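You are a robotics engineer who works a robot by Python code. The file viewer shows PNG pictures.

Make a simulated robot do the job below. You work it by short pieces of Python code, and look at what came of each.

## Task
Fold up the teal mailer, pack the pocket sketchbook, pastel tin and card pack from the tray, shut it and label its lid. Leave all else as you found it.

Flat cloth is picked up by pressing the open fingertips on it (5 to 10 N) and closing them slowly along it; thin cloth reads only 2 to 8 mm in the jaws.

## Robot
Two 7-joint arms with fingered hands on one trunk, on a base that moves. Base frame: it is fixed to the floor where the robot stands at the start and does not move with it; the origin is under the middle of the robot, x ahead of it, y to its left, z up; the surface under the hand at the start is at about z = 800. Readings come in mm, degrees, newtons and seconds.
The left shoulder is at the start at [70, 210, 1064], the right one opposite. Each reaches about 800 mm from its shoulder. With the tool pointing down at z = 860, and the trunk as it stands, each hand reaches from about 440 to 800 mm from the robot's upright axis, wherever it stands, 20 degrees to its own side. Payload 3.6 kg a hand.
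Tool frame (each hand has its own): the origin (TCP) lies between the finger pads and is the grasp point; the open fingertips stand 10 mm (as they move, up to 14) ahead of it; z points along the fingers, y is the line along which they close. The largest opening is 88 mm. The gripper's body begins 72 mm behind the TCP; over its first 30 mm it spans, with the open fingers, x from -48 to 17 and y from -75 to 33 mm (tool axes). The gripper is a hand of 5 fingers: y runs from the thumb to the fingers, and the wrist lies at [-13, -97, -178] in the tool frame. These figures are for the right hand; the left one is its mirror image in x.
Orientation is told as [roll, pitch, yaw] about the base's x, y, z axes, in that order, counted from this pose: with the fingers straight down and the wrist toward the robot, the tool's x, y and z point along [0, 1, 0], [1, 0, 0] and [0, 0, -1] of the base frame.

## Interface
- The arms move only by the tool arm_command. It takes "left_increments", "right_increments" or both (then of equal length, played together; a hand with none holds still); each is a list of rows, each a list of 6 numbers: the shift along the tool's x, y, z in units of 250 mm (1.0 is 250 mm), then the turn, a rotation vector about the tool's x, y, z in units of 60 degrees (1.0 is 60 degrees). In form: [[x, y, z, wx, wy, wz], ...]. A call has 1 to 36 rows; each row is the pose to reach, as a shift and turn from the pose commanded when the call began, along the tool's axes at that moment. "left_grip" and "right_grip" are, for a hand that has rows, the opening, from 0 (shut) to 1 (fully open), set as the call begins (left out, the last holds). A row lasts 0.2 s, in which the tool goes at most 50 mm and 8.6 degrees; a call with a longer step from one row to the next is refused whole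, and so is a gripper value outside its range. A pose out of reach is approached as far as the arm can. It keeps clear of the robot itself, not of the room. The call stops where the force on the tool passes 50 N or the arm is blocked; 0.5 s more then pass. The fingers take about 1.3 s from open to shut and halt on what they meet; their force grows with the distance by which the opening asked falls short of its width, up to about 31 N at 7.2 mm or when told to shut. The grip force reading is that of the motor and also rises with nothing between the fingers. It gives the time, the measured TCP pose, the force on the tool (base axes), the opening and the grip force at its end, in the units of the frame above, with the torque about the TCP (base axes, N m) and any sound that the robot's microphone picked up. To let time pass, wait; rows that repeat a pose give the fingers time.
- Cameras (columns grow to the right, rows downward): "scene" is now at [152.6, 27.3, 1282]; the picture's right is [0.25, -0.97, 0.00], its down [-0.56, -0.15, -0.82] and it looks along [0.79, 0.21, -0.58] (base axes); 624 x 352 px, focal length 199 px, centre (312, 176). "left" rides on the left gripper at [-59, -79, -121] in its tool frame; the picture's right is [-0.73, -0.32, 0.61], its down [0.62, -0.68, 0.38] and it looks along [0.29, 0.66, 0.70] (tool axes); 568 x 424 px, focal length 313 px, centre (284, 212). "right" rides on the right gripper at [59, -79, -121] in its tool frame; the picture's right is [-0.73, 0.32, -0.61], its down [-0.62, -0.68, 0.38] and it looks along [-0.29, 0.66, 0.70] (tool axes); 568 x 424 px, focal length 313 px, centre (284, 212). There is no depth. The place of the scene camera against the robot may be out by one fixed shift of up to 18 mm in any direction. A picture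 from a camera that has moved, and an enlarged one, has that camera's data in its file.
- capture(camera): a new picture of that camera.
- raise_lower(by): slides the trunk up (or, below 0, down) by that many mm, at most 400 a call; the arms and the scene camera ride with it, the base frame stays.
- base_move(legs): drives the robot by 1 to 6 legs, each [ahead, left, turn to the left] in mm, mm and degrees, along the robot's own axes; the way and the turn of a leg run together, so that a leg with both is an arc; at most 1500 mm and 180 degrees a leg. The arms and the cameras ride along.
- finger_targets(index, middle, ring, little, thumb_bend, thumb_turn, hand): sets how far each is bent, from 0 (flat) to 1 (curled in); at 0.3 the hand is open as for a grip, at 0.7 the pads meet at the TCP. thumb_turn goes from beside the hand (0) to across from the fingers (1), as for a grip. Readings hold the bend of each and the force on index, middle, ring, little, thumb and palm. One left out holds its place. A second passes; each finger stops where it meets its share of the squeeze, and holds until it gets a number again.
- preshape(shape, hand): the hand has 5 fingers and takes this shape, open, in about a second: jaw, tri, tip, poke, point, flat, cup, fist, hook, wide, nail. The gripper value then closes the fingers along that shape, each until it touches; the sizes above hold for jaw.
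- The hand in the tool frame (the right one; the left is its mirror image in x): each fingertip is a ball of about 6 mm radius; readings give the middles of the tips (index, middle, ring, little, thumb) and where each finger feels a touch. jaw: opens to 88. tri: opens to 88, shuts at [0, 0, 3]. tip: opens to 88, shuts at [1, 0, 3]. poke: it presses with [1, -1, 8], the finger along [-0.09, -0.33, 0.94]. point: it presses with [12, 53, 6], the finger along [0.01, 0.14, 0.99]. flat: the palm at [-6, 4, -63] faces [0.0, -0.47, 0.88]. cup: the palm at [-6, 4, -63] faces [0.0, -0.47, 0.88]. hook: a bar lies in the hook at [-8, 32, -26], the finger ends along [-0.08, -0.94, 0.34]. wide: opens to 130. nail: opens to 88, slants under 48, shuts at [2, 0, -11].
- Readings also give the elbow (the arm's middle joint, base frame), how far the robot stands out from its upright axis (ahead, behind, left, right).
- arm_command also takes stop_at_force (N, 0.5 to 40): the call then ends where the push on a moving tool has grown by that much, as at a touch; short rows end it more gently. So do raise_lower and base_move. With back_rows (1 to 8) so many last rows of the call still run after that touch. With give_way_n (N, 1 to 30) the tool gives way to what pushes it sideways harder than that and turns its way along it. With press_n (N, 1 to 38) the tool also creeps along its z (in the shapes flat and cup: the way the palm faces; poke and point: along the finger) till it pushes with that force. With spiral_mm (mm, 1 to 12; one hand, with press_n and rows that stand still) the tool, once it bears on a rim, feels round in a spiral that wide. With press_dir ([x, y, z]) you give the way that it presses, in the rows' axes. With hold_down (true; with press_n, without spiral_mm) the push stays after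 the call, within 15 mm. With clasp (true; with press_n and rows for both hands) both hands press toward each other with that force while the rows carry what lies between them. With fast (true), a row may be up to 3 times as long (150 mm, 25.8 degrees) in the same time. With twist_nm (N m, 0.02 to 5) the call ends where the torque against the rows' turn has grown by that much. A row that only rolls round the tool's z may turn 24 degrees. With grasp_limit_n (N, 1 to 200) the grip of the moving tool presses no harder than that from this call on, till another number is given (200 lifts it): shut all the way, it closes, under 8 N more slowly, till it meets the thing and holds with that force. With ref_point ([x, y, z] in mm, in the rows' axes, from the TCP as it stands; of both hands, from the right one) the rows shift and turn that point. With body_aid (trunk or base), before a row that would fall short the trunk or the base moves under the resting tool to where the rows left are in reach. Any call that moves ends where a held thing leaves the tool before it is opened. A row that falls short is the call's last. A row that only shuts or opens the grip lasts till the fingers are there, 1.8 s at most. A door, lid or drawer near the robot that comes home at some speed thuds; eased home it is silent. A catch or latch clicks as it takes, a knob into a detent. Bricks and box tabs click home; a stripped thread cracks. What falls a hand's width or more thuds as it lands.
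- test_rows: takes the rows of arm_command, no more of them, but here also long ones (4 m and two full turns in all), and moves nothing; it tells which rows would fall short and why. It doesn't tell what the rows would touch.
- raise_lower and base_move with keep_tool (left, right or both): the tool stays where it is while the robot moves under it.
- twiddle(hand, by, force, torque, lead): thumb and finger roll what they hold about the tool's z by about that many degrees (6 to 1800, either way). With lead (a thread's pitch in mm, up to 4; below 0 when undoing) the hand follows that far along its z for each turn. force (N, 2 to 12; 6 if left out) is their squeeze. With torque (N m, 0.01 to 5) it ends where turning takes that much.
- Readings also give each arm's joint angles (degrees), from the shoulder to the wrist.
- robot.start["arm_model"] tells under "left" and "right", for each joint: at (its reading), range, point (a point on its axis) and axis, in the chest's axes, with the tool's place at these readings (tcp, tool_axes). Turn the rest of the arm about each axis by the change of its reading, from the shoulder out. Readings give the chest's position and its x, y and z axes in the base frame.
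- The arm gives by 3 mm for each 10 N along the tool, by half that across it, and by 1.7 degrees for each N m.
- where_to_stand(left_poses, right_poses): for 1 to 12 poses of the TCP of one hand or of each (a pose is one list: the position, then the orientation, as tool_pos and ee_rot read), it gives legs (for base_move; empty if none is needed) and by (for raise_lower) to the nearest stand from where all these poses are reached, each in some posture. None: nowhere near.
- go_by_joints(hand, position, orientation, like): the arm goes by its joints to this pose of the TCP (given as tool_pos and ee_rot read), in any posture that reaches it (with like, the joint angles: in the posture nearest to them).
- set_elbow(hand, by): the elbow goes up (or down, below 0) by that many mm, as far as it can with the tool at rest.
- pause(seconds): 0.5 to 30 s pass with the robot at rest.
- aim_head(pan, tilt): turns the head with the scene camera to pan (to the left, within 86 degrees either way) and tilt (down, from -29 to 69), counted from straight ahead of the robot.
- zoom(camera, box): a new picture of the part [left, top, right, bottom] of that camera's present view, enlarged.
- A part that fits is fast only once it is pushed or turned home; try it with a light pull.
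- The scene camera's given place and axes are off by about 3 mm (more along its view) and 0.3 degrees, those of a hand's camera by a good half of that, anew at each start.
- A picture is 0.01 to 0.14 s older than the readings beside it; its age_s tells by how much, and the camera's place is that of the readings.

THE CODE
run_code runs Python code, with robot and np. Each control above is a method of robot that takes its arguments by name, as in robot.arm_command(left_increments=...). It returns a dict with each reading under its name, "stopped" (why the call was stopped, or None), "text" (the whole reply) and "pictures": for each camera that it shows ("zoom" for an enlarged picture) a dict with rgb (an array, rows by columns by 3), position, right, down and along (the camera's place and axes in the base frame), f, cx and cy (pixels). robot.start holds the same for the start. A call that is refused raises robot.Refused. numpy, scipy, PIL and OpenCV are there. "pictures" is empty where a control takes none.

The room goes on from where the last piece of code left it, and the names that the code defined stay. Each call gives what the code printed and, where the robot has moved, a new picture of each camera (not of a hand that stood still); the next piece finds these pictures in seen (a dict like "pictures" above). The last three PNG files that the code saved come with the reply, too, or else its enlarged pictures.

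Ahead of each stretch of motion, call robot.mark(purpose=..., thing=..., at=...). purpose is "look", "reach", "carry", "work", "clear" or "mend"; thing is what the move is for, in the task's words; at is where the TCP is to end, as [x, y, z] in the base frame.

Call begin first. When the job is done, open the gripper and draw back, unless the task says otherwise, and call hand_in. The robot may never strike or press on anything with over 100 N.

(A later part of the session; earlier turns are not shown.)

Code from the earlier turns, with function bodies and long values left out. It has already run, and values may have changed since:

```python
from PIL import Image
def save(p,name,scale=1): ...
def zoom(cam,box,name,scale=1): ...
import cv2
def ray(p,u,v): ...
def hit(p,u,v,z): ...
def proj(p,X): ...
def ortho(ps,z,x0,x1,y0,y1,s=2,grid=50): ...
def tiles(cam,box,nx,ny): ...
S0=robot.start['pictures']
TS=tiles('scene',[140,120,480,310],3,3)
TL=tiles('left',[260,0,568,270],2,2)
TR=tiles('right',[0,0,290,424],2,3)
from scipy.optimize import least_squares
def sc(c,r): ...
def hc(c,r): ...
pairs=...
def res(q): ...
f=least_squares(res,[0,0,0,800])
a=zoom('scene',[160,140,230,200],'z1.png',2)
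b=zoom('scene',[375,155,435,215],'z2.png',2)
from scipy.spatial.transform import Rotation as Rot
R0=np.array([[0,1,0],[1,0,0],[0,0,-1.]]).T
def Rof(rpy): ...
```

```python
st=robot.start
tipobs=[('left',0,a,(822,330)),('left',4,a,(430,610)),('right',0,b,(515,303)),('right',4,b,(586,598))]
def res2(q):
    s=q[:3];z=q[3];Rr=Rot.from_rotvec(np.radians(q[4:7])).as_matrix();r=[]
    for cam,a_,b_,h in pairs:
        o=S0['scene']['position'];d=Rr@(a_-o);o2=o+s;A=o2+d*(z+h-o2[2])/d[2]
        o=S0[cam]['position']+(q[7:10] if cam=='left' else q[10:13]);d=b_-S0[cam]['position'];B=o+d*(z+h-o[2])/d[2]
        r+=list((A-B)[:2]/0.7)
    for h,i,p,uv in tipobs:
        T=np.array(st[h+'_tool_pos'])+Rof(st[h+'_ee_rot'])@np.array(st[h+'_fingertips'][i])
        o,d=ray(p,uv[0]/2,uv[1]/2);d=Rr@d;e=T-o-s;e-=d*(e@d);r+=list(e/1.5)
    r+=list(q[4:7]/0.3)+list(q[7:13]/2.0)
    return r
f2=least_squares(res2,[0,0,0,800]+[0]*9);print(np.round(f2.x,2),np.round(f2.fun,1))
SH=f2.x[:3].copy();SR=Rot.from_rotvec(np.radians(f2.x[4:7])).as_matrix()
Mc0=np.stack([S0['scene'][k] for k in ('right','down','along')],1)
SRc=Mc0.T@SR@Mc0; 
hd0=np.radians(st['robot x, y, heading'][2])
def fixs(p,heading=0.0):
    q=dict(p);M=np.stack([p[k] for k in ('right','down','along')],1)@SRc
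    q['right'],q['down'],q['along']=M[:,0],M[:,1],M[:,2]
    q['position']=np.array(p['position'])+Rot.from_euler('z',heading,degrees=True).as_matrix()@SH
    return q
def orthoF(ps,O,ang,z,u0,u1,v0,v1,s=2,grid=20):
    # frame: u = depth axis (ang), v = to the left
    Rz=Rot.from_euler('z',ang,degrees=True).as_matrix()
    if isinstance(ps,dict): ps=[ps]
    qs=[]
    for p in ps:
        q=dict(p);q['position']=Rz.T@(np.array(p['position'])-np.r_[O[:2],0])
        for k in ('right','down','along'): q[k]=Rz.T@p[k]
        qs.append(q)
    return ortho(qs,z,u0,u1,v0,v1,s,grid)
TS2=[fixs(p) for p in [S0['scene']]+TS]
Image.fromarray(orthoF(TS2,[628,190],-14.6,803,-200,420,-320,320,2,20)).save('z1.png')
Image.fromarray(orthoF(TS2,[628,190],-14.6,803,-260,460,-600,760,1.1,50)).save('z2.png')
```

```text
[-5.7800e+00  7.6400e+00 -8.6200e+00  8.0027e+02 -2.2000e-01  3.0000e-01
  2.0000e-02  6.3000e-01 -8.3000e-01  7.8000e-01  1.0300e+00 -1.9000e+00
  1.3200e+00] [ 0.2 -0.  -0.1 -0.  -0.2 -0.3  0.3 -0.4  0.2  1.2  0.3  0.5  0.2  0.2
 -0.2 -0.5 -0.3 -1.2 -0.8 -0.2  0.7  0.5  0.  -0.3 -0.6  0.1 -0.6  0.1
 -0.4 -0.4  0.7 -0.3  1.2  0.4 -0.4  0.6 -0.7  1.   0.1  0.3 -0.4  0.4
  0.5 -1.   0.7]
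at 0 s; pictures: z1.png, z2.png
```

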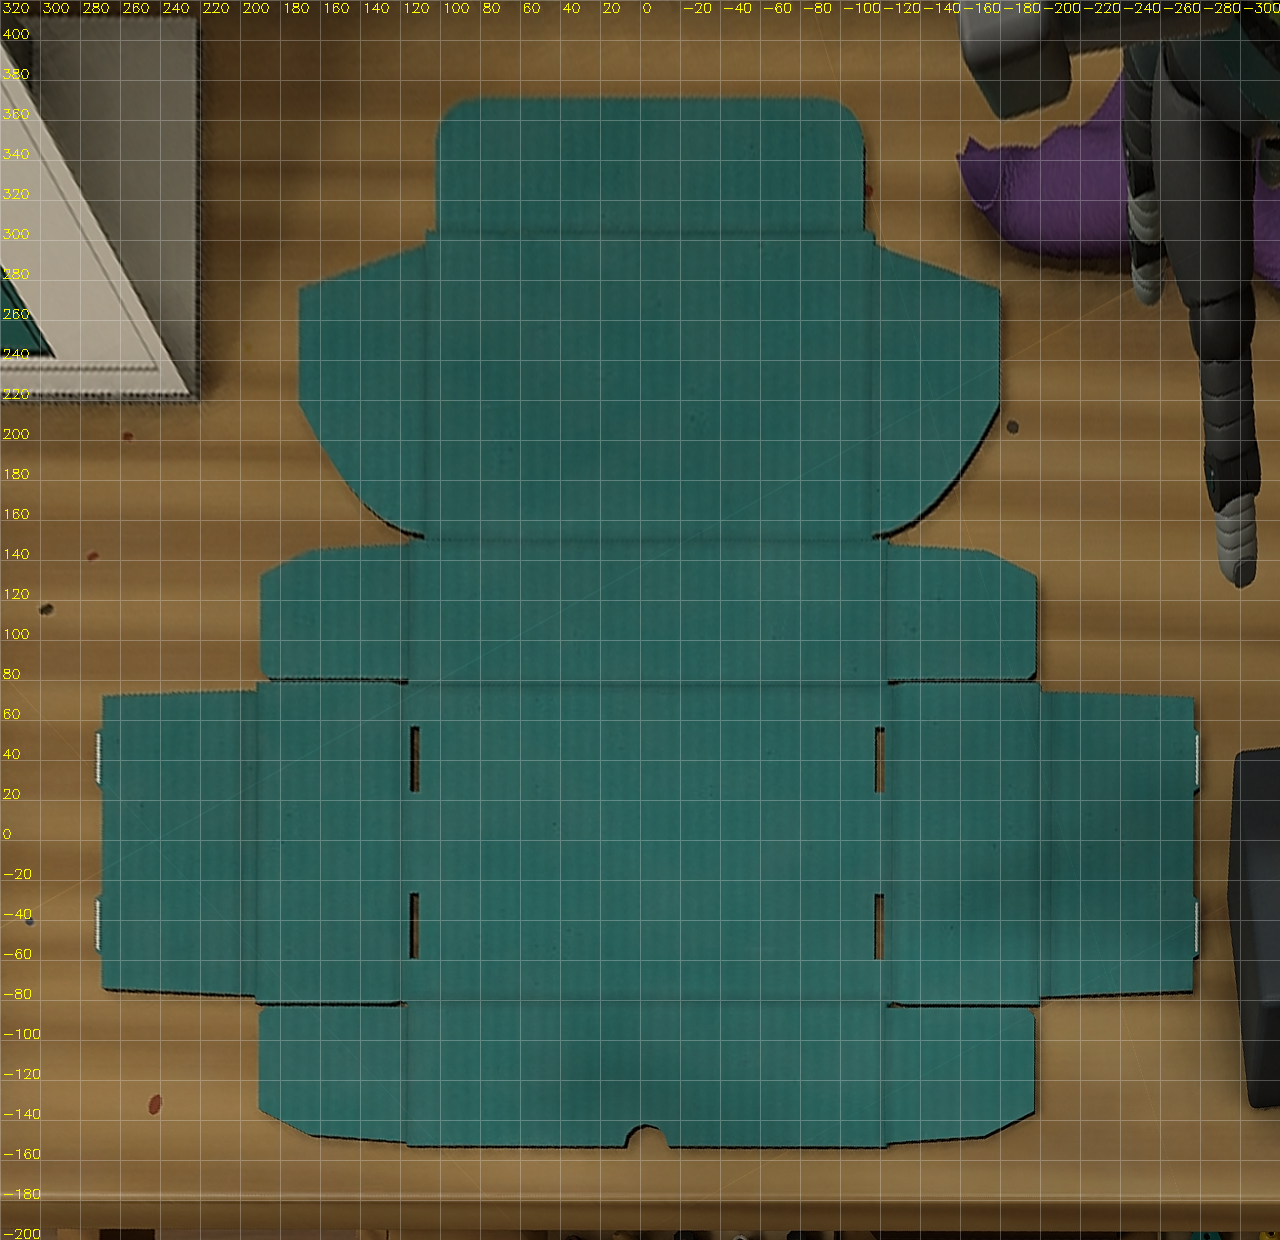

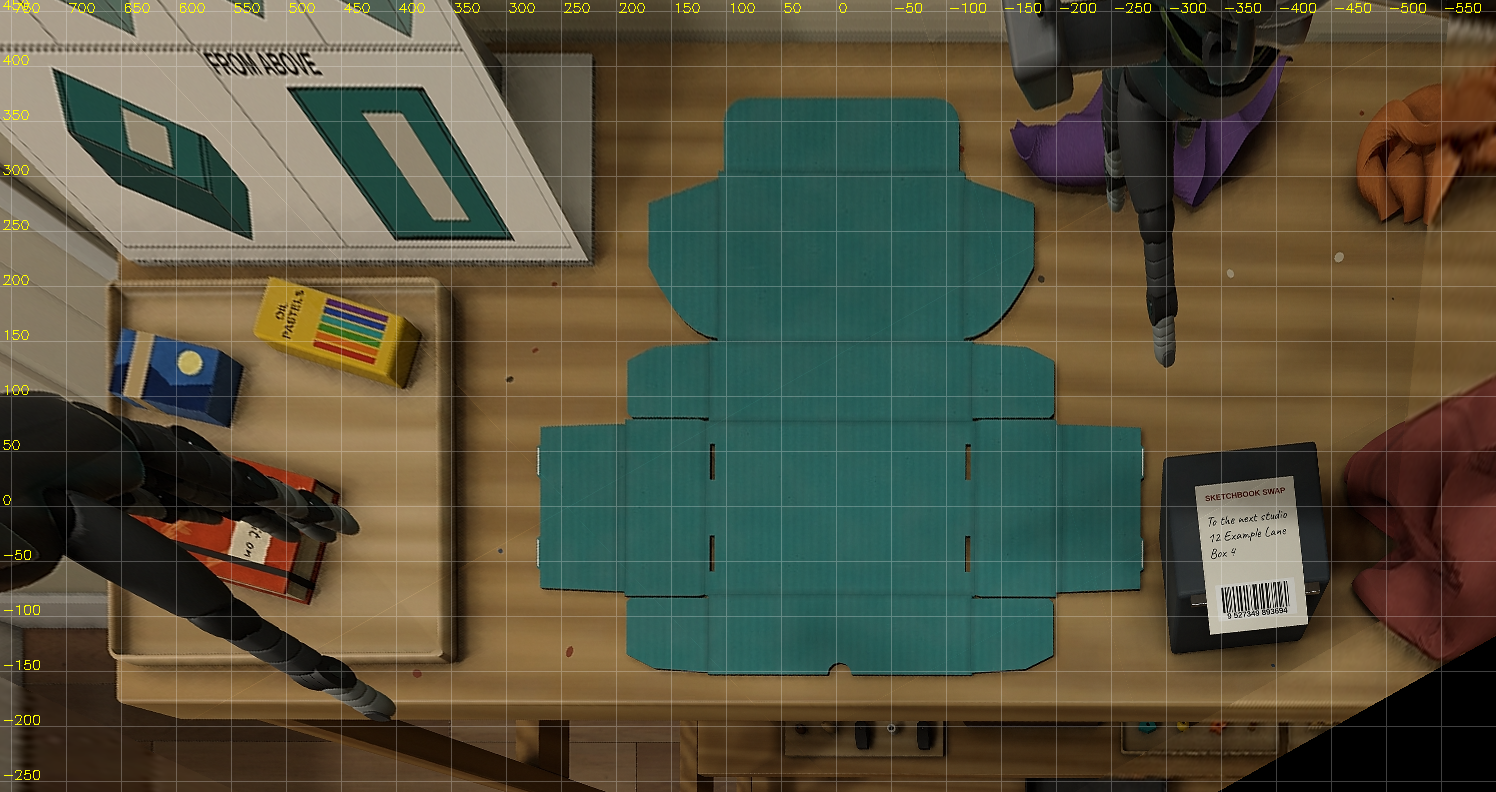

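```python
a=zoom('right',[190,330,300,420],'z1.png',1.5)
b=zoom('right',[270,160,380,250],'z2.png',1.5)
c=zoom('left',[300,335,390,415],'z3.png',1.5)
```

```text
at 0 s; pictures: z1.png, z2.png, z3.png
```

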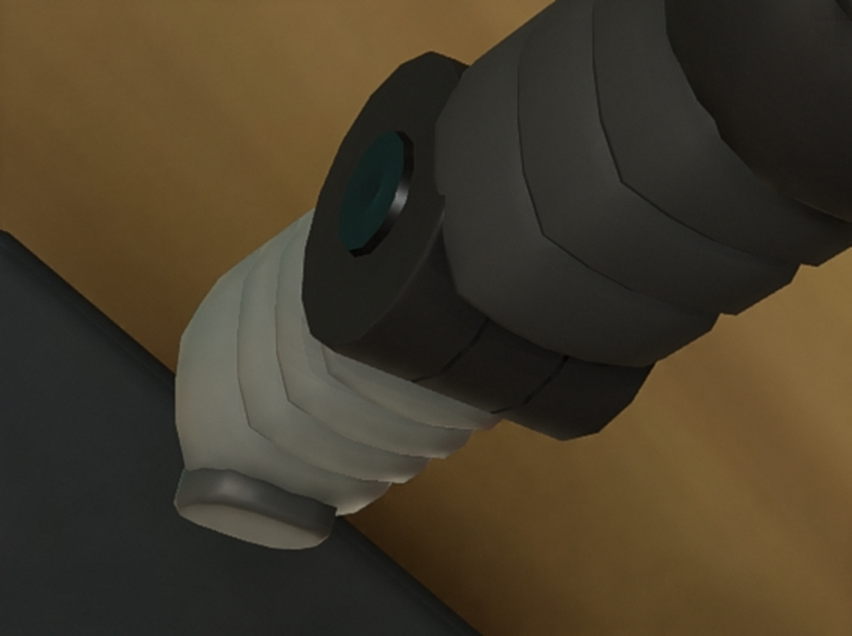

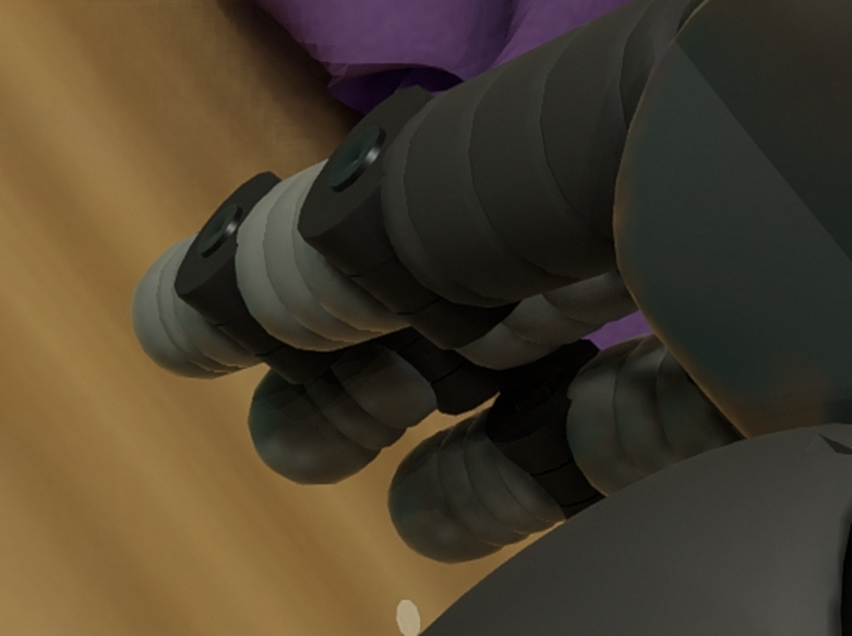

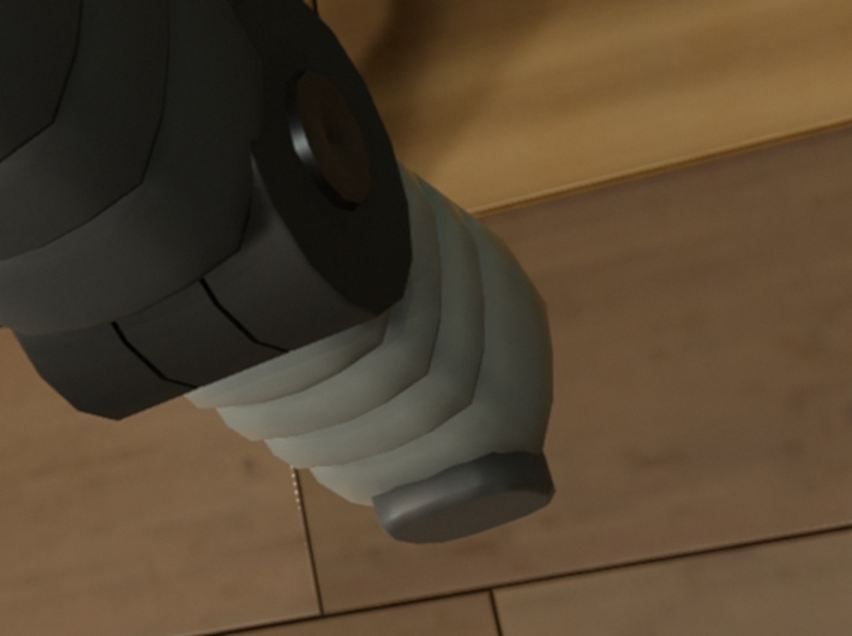

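```python
def toolray(p,h,u,v,s=None):
    s=s or robot.start
    o,d=ray(p,u,v);R=Rof(s[h+'_ee_rot']);return R.T@(o-np.array(s[h+'_tool_pos'])),R.T@d
def atx(p,h,u,v,x,s=None):
    o,d=toolray(p,h,u,v,s);return o+d*(x-o[0])/d[0]
print('thumb IP disc',[atx(a,'right',375/1.5,195/1.5,x).round(1) for x in (6,7,8)])
print('nail outer face ctr',atx(a,'right',255/1.5,523/1.5,0), 'tip edge',atx(a,'right',235/1.5,540/1.5,0),'root',atx(a,'right',262/1.5,505/1.5,0))
print('index DIP disc',atx(b,'right',220/1.5,228/1.5,12),'PIP',atx(b,'right',357/1.5,155/1.5,14),'tipball',atx(b,'right',195/1.5,315/1.5,5))
# triangulate with scene (left hand)
aL=fixs(robot.zoom(camera='scene',box=[160,140,230,200])['pictures']['zoom'])
for nm,uv,x in [('thumb IP',(458,535),-7),('thumb nail',(403,640),0),('nail tip',(412,655),0),('thumb tip',(432,608),0),('thumb MCP',(415,365),0),('thumb base',(420,200),0),('idx DIP',(815,298),-12),('idx PIP',(770,232),-14),('idx MCP',(665,105),-12),('idx tip',(822,332),-5),('cam',(215,100),-59)]:
    print(nm,atx(aL,'left',uv[0]/2,uv[1]/2,x).round(1))
AM=robot.start['arm_model']
def fk(h,q,full=False):
    m=AM[h];T=np.eye(4);pts=[]
    for i in range(7):
        ax=np.array(m['axis'][i]);ax/=np.linalg.norm(ax);p=np.array(m['point'][i])
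        pts.append(T[:3,:3]@p+T[:3,3])
        R=Rot.from_rotvec(ax*np.radians(q[i]-m['at'][i])).as_matrix();A=np.eye(4);A[:3,:3]=R;A[:3,3]=p-R@p;T=T@A
    P=T[:3,:3]@np.array(m['tcp'])+T[:3,3];R=T[:3,:3]@np.array(m['tool_axes']).T
    return (P,R,np.array(pts)) if full else (P,R)
for h in ('left','right'):
    print(h,fk(h,[0,0,0,0,0,0,0],True))
```

```text
thumb IP disc [array([  6. , -46. ,  -8.5]), array([  7. , -46.6, -10.5]), array([  8. , -47.2, -12.5])]
nail outer face ctr [  0.         -59.74939729   1.64030484] tip edge [  0.         -60.62816494   3.03205229] root [  0.         -58.87921805   1.70134736]
index DIP disc [12.         45.1457799  -6.32269112] PIP [ 14.          36.92663277 -27.58597045] tipball [ 5.         49.37960488  6.96157181]
thumb IP [ -7.  -44.3 -14.5]
thumb nail [  0.  -56.8   0.9]
nail tip [  0.  -56.7   4.6]
thumb tip [  0.  -49.6  -0.6]
thumb MCP [  0.  -32.9 -42. ]
thumb base [  0.  -19.2 -67.4]
idx DIP [-12.   43.8 -10.8]
idx PIP [-14.   36.5 -31.1]
idx MCP [-12.   25.1 -64.9]
idx tip [-5.  49.5  2.3]
cam [ -59.   -85.2 -127.7]
left (array([  39.68287149,  197.4294335 , -797.69782691]), array([[ 1.14274670e-04,  8.00109613e-01, -5.99866158e-01],
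       [ 1.00000010e+00,  4.83477565e-04,  8.34877394e-04],
       [ 9.54080223e-04, -5.99865571e-01, -8.00108790e-01]]), array([[ 6.74000000e+01,  1.41200000e+02,  5.00000000e-01],
       [ 6.73966901e+01,  2.09200000e+02,  5.00080604e-01],
       [ 6.76251317e+01,  2.09375001e+02, -9.14782168e+01],
       [ 9.72383404e+01,  2.09593933e+02, -3.06124787e+02],
       [ 6.83410523e+01,  2.09608524e+02, -3.99408529e+02],
       [ 6.88195176e+01,  2.09863269e+02, -5.97368389e+02],
       [ 6.89835941e+01,  2.09929608e+02, -6.52389282e+02]]))
right (array([  39.66895354, -198.01712755, -798.21127158]), array([[ 1.28393843e-05,  8.00026057e-01, -5.99978388e-01],
       [ 1.00000025e+00,  5.03291024e-04,  6.87171261e-04],
       [ 8.48819826e-04, -5.99977729e-01, -8.00026176e-01]]), array([[ 6.74000000e+01, -1.43500000e+02,  2.00000000e-01],
       [ 6.73684909e+01, -2.11400038e+02,  1.38230430e-01],
       [ 6.76231893e+01, -2.11304710e+02, -9.18662045e+01],
       [ 9.72569867e+01, -2.11052431e+02, -3.06583820e+02],
       [ 6.83449815e+01, -2.10967192e+02, -3.99819160e+02],
       [ 6.87757506e+01, -2.10805441e+02, -5.97903406e+02],
       [ 6.89604928e+01, -2.10800344e+02, -6.52863808e+02]]))
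at 0 s; pictures: 036_zoom.png
```

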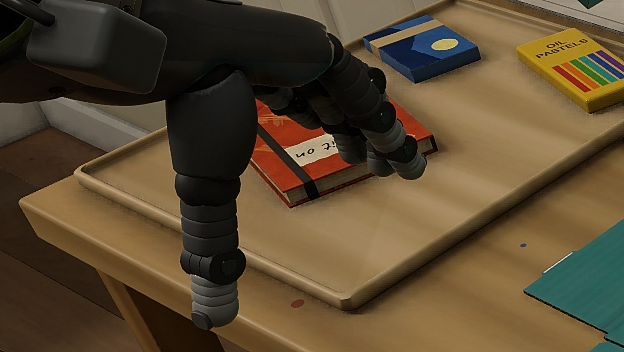

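```python
import time
def Rx(a): return Rot.from_euler('x',a,degrees=True).as_matrix()
def Ry(a): return Rot.from_euler('y',a,degrees=True).as_matrix()
def Rz(a): return Rot.from_euler('z',a,degrees=True).as_matrix()
def ORI(yaw=0,pitch=0,roll=0): return Rz(yaw)@Ry(-pitch)@Rx(roll)@R0   # in box frame, pitch>0: fingers tilt forward
def ik(h,P,R,q0=None,n=6,seed=0):
    rg=np.array(AM[h]['range']);rs=np.random.RandomState(seed);best=None;sg=1 if h=='left' else -1
    for k in range(n):
        q=np.array(q0,float) if (q0 is not None and k==0) else rg[:,0]+(rg[:,1]-rg[:,0])*rs.uniform(0.2,0.8,7)
        q=np.clip(q,rg[:,0]+.01,rg[:,1]-.01)
        def r(q):
            p,Rr=fk(h,q);mid=rg.mean(1);hf=(rg[:,1]-rg[:,0])/2
            return np.r_[p-P,Rot.from_matrix(Rr@R.T).as_rotvec()*200,0.7*((q-mid)/hf)**3]
        s=least_squares(r,q,bounds=(rg[:,0],rg[:,1]),max_nfev=60)
        if best is None or s.cost<best.cost: best=s
    p,Rr,pts=fk(h,best.x,True)
    return best.x.round(0),round(float(np.linalg.norm(best.fun[:6])),1),pts[3].round(0)
tests=[('right','front scoop',[-152,-70,6],ORI(15,15),[0,-28,-8]),
('left','hold',[-5,50,9],ORI(-30,0),[0,0,3]),
('right','dust scoop thumb',[190,-158,6],ORI(50,15),[0,-28,-8]),
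('right','dust scoop thumb90',[230,-178,6],ORI(90,15),[0,-28,-8]),
('right','side scoop front',[-78,-240,6],ORI(0,15),[0,-28,-8]),
('right','side roll',[0,-122,40],ORI(90,0),[0,0,0]),
('right','side scoop out',[0,-275,6],ORI(90,15),[0,-28,-8]),
]
for D,zc in ((480,1165),(510,1165),(510,1100)):
  print(D,zc)
  for h,nm,pt,R,off in tests:
    P=np.array(pt)+[D,0,800-zc]-R@np.array(off)
    print('  ',nm,ik(h,P,R,n=3))
```

```text
480 1165
   front scoop (array([-16.,  19., -35., 135., -17., -64.,  27.]), 0.0, array([   9., -293., -291.]))
   hold (array([ 65.,  39., -94., 111.,  33., -56.,  58.]), 0.0, array([ 300.,  378., -110.]))
   dust scoop thumb (array([ 65.,  23., -81.,  39., -56.,  35., 116.]), 0.0, array([ 337., -303., -118.]))
   dust scoop thumb90 (array([ 71.,  11., -85.,  11., -42.,  66.,  74.]), 65.7, array([ 358., -243.,  -98.]))
   side scoop front (array([ -0.,  58., -35., 129.,  -2., -58.,  66.]), 0.0, array([  91., -463., -176.]))
   side roll (array([ 75.,  46., -96.,  94., -71.,  49., 124.]), 0.0, array([ 291., -414.,  -63.]))
   side scoop out (array([ 64.,  57., -91.,  76., -40.,  59.,  81.]), 0.0, array([ 239., -453.,  -84.]))
510 1165
   front scoop (array([-13.,  14., -31., 131., -12., -64.,  21.]), 0.0, array([  24., -269., -299.]))
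   hold (array([ 65.,  36., -91., 104.,  37., -54.,  52.]), 0.0, array([ 306.,  368., -112.]))
   dust scoop thumb (array([ 68.,   9., -76.,  11., -50.,  44., 100.]), 7.9, array([ 355., -230., -108.]))
   dust scoop thumb90 (array([ 72.,  11., -93.,  11., -34.,  62.,  73.]), 86.3, array([ 359., -240.,  -95.]))
   side scoop front (array([  5.,  54., -35., 124.,   2., -57.,  60.]), 0.0, array([ 107., -451., -190.]))
   side roll (array([ 76.,  42., -97.,  86., -66.,  51., 119.]), 0.0, array([ 306., -396.,  -61.]))
   side scoop out (array([ 67.,  51., -94.,  67., -36.,  62.,  78.]), 0.0, array([ 264., -433.,  -84.]))
510 1100
   front scoop (array([-11.,   4., -27., 140., -11., -77.,   8.]), 0.0, array([  33., -218., -306.]))
   hold (array([ 79.,  38., -98., 110.,  46., -55.,  56.]), 0.0, array([322., 376., -51.]))
   dust scoop thumb (array([ 72.,  19., -79.,  31., -58.,  43., 118.]), 0.0, array([ 355., -283.,  -84.]))
   dust scoop thumb90 (array([ 78.,  11., -97.,  11., -31.,  67.,  77.]), 73.9, array([ 367., -243.,  -67.]))
   side scoop front (array([ 40.,  70., -69., 132.,  10., -62.,  78.]), 0.0, array([ 160., -490.,  -92.]))
   side roll (array([  87.,   44., -101.,   90.,  -61.,   53.,  123.]), 0.0, array([ 307., -405.,  -17.]))
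   side scoop out (array([ 76.,  56., -96.,  75., -37.,  63.,  86.]), 0.0, array([ 255., -451.,  -50.]))
at 0 s; pictures: none, as the robot has not moved
```

```python
robot.mark(purpose='look',thing='teal mailer and the floor ahead',at=[563,-80,960])
r=robot.aim_head(pan=0,tilt=50)
print(r['text'])
p=r['pictures']['scene'];print({k:v for k,v in p.items() if k!='rgb'})
save(p,'z1.png',2)
```

```text
clock: 1.2
left_tool_pos: [435.7, 385.5, 1003.0]
left_ee_rot: [-0.1, 0.1, -0.1]
left_wrist_force: [-0.2, -0.1, -0.6]
left_wrist_torque: [0.01, 0.01, 0.02]
left_finger_gap: 87.7
left_finger_force: 0.1
left_shape: jaw
left_bend: [0.3, 0.3, 0.3, 0.3, 0.3, 0.97]
left_finger forces: [0.0, 0.0, 0.0, 0.0, 0.1, 0.0]
left_fingertips: [[-5.0, 48.6, 2.8], [8.9, 49.7, 3.0], [23.6, 49.4, 0.4], [36.1, 48.3, -16.1], [0.2, -49.4, 0.6]]
left_joint angles: [2.8, 87.6, 22.6, 120.5, 82.4, -81.0, 30.0]
left_elbow: [96.7, 518.7, 1066.0]
right_tool_pos: [563.6, -79.9, 960.9]
right_ee_rot: [-0.1, 0.1, 0.0]
right_wrist_force: [0.6, 0.1, -0.3]
right_wrist_torque: [0.0, 0.0, 0.01]
right_finger_gap: 87.7
right_finger_force: 0.1
right_shape: jaw
right_bend: [0.3, 0.3, 0.3, 0.3, 0.3, 0.97]
right_finger forces: [0.0, 0.0, 0.0, 0.1, 0.1, 0.0]
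right_fingertips: [[5.0, 49.0, 1.3], [-9.3, 50.1, 3.1], [-22.1, 50.0, 0.6], [-36.2, 47.6, -15.5], [-0.3, -49.9, 0.7]]
right_joint angles: [101.1, 33.5, -90.3, 103.1, -114.6, 81.0, -108.5]
right_elbow: [334.7, -356.5, 1115.2]
trunk travel left (down, up): [-600.0, 340.0]
robot x, y, heading: [-0.1, -1.3, -0.1]
stands out: [627.0, 267.0, 584.0, 415.0]
chest position: [1.5, 0.3, 1064.7]
chest axes: [[1.0, 0.0, -0.0024], [0.0, 1.0, -0.001], [0.0024, 0.001, 1.0]]
head pan, tilt: [0.0, 50.0]
Traceback (most recent call last):
  File "code10", line 5, in <module>
    p=r['pictures']['scene'];print({k:v for k,v in p.items() if k!='rgb'})
      ~~~~~~~~~~~~~^^^^^^^^^
KeyError: 'scene'
at 1 s; pictures: scene
```

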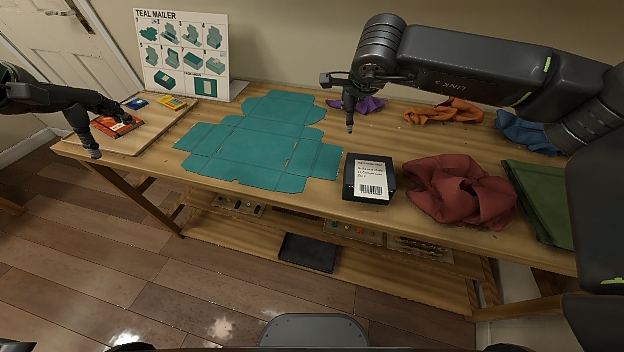

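```python
p=fixs(seen['scene']);print({k:v for k,v in p.items() if k!='rgb'})
for z in (150,250,350): print('base front',z,hit(p,315,313,z).round(0),hit(p,275,315,z).round(0))
U=np.array([np.cos(np.radians(-14.6)),np.sin(np.radians(-14.6)),0]);V=np.array([-U[1],U[0],0]);C=np.array([626.15,186.9,800.3])
for nm,uv,z in [('leg foot L',(183,236),0),('leg foot R',(470,321),0),('shelf edge',(330,279),100),('shelf edge',(330,279),180)]:
    X=hit(p,*uv,z);print(nm,X.round(0),((X-C)@U).round(0),((X-C)@V).round(0))
TS3=[p]+[fixs(q) for q in tiles('scene',[50,70,420,230],4,2)]
Image.fromarray(orthoF(TS3,C,-14.6,803,-260,460,-600,760,1.1,50)).save('z2.png')
save(p,'z1.png',2)
```

```text
{'position': array([ 135.72489741,    8.9417536 , 1248.18291098]), 'right': array([ 6.02244663e-04, -1.00004322e+00,  3.19978593e-03]), 'down': array([-0.77190931, -0.0026269 , -0.63591795]), 'along': array([ 0.63583994, -0.00219842, -0.77187336]), 'f': 198.8, 'cx': 312.0, 'cy': 176.0, 'age_s': 0.036}
base front 150 [230.  -8. 150.] [222. 173. 150.]
base front 250 [221.  -7. 250.] [214. 158. 250.]
base front 350 [213.  -5. 350.] [207. 143. 350.]
leg foot L [656. 844.   0.] -137.0 643.0
leg foot R [ 210. -800.    0.] -154.0 -1060.0
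shelf edge [382. -89. 100.] -167.0 -329.0
shelf edge [365. -82. 180.] -185.0 -326.0
at 1 s; pictures: z2.png, z1.png
```

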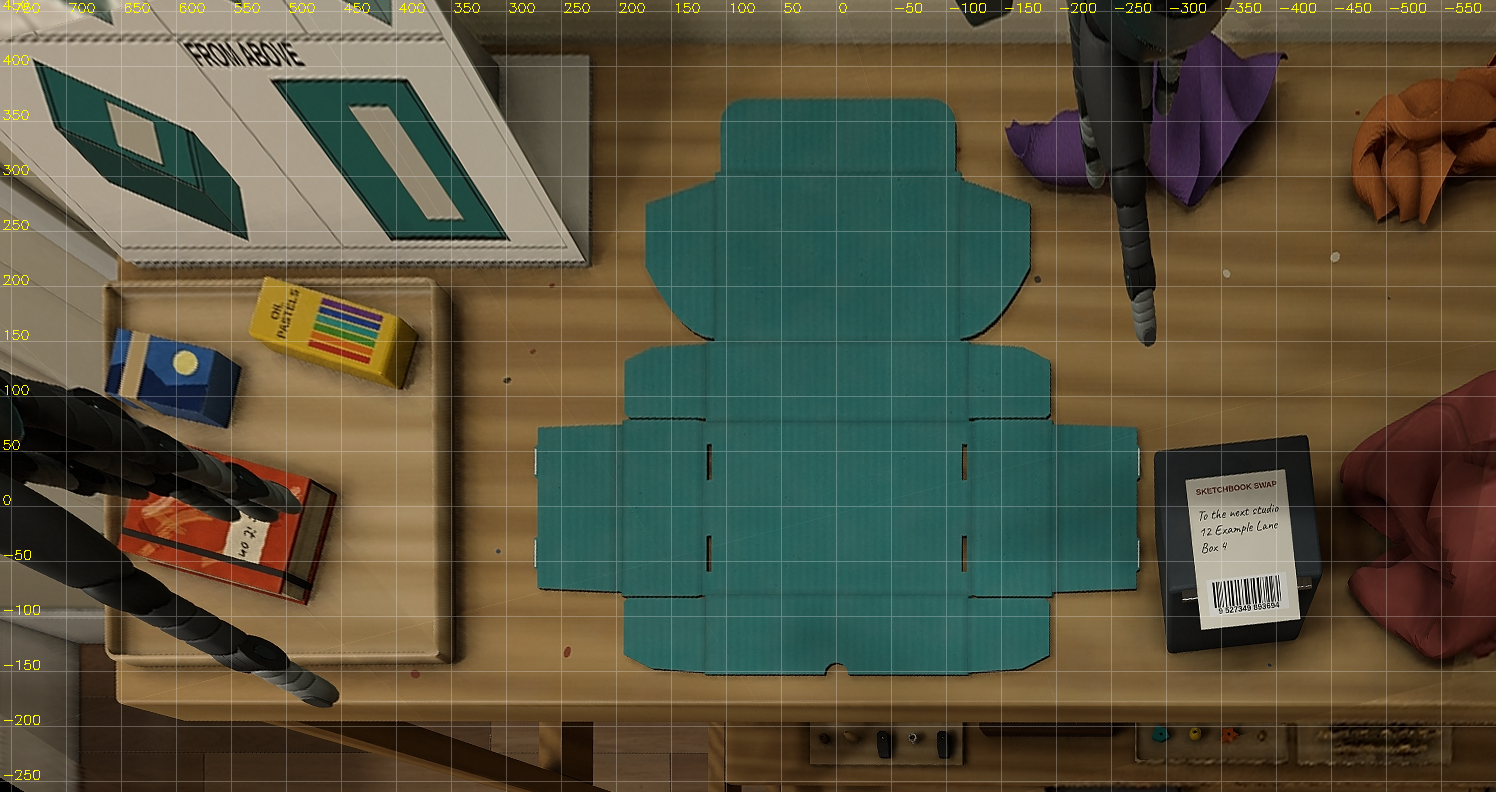

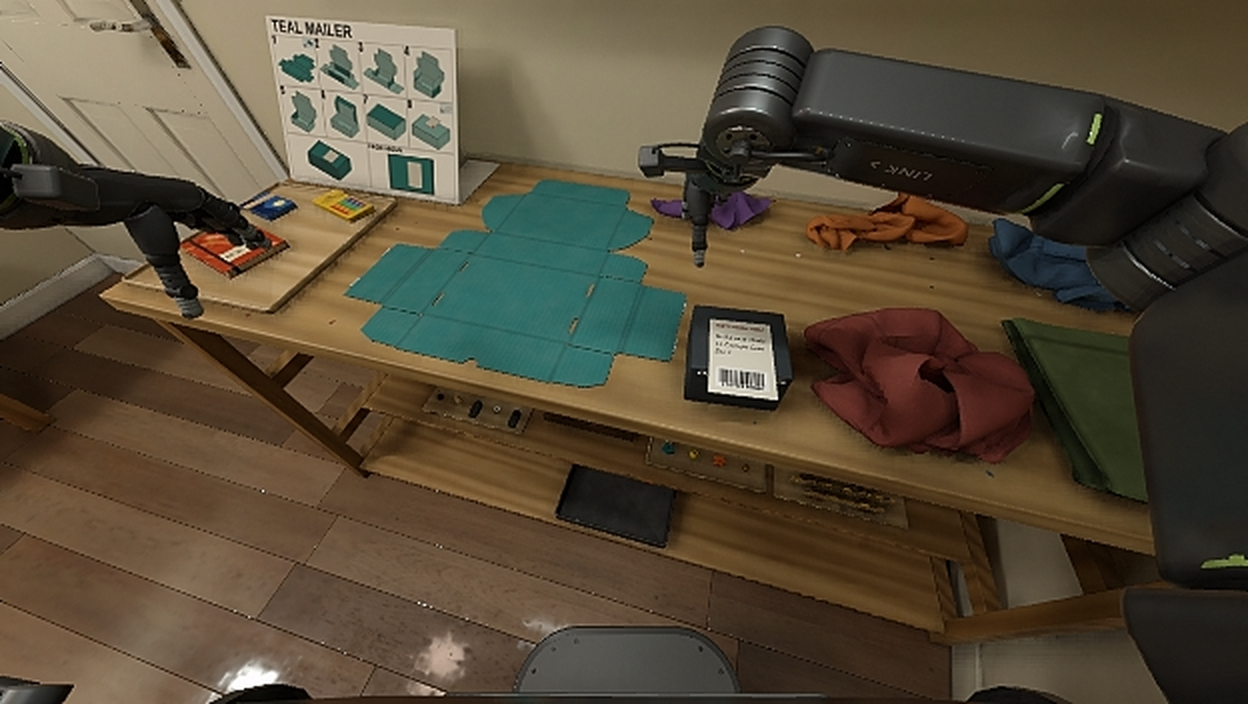

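```python
robot.mark(purpose='reach',thing='teal mailer',at=[677,92,1060])
r=robot.raise_lower(by=100)
r=robot.base_move(legs=[[111,329.5,-14.5]])
LAST=r
print(r['text'])
```

```text
clock: 5.5
left_tool_pos: [663.1, 579.4, 1104.3]
left_ee_rot: [-0.1, 0.1, -14.2]
left_wrist_force: [0.8, 0.5, 0.5]
left_wrist_torque: [-0.04, -0.03, -0.01]
left_finger_gap: 87.7
left_finger_force: 0.1
left_shape: jaw
left_bend: [0.3, 0.3, 0.3, 0.3, 0.3, 0.97]
left_finger forces: [0.1, 0.0, 0.0, 0.0, 0.1, 0.0]
left_fingertips: [[-5.0, 48.6, 2.8], [8.9, 49.7, 3.0], [23.6, 49.4, 0.4], [36.1, 48.3, -16.1], [0.2, -49.4, 0.6]]
left_joint angles: [1.7, 87.6, 23.7, 120.9, 82.4, -81.0, 30.2]
left_elbow: [370.3, 794.4, 1164.4]
right_tool_pos: [673.1, 97.0, 1061.2]
right_ee_rot: [0.2, 0.0, -14.2]
right_wrist_force: [0.5, -0.3, -0.4]
right_wrist_torque: [0.01, -0.02, -0.01]
right_finger_gap: 87.7
right_finger_force: 0.0
right_shape: jaw
right_bend: [0.3, 0.3, 0.3, 0.3, 0.3, 0.97]
right_finger forces: [0.1, 0.0, 0.0, 0.1, 0.0, 0.1]
right_fingertips: [[5.0, 49.0, 1.3], [-9.3, 50.1, 3.1], [-22.1, 50.0, 0.6], [-36.2, 47.6, -15.5], [-0.3, -49.9, 0.7]]
right_joint angles: [101.0, 33.8, -90.3, 103.4, -114.7, 81.0, -108.4]
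right_elbow: [387.8, -114.4, 1214.3]
trunk travel left (down, up): [-700.0, 240.0]
robot x, y, heading: [150.1, 308.3, -14.3]
stands out: [626.0, 267.0, 581.0, 418.0]
chest position: [151.5, 312.2, 1164.2]
chest axes: [[0.9696, -0.2447, -0.0017], [0.2447, 0.9696, 0.001], [0.0014, -0.0014, 1.0]]
head pan, tilt: [0.0, 50.0]
at 5 s; pictures: scene, right, left
```

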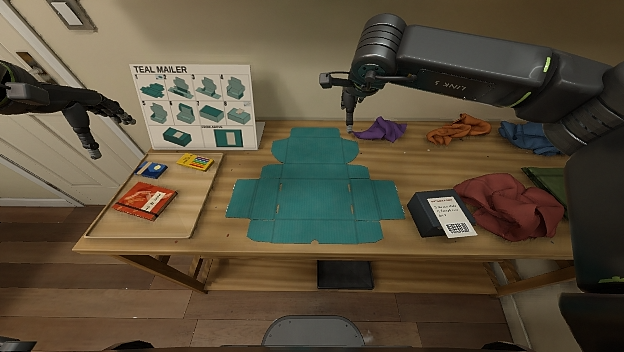

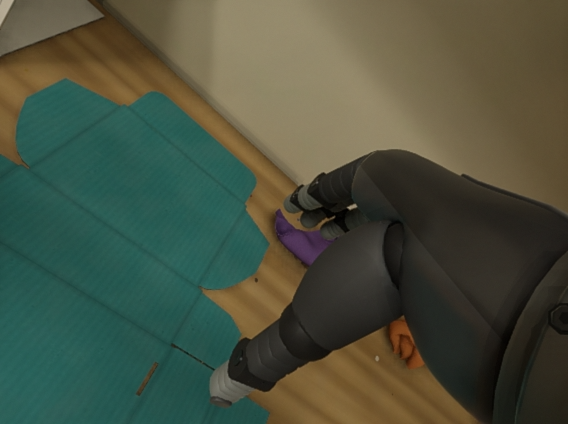

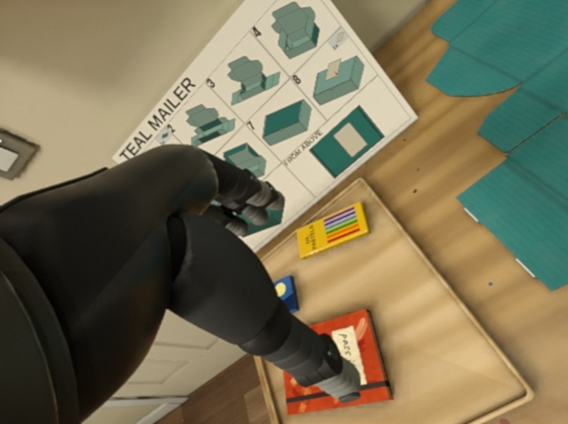

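```python
ANG=-14.6;RW=Rz(ANG);C=np.array([626.15,186.9,800.0])
def toW(X): return (np.asarray(X,float)-C)@RW
def toB(X): return np.asarray(X,float)@RW.T+C
def camW(p,cam):
    if cam=='scene': p=fixs(p,LAST['robot x, y, heading'][2])
    q=dict(p);q['position']=toW(p['position'])
    for k in ('right','down','along'): q[k]=RW.T@p[k]
    return q
def cap(cam): return camW(robot.capture(camera=cam)['pictures'][cam],cam)
def zw(cam,box,name=None,scale=1):
    p=camW(robot.zoom(camera=cam,box=[int(round(x)) for x in box])['pictures']['zoom'],cam)
    if name: save(p,name,scale)
    return p
def tw(cam,box,nx,ny): return [cap(cam)]+[camW(q,cam) for q in tiles(cam,box,nx,ny)]
def pose(h,r=None):
    r=r or LAST;return toW(r[h+'_tool_pos']),RW.T@Rof(r[h+'_ee_rot'])
def tips(h,r=None):
    r=r or LAST;P,R=pose(h,r);return P+np.array(r[h+'_fingertips'])@R.T
VS1=tw('scene',[80,115,490,255],5,2)
VL1=tw('left',[240,0,568,424],2,3)
VR1=tw('right',[0,60,290,424],2,3)
Image.fromarray(ortho(VS1,2.7,-200,420,-480,320,1.8,20)).save('z1.png')
Image.fromarray(ortho(VL1,2.7,-200,300,80,700,2,20)).save('z2.png')
Image.fromarray(ortho(VR1,2.7,-100,400,-320,220,2,20)).save('z3.png')
```

```text
at 5 s; pictures: z1.png, z2.png, z3.png
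```

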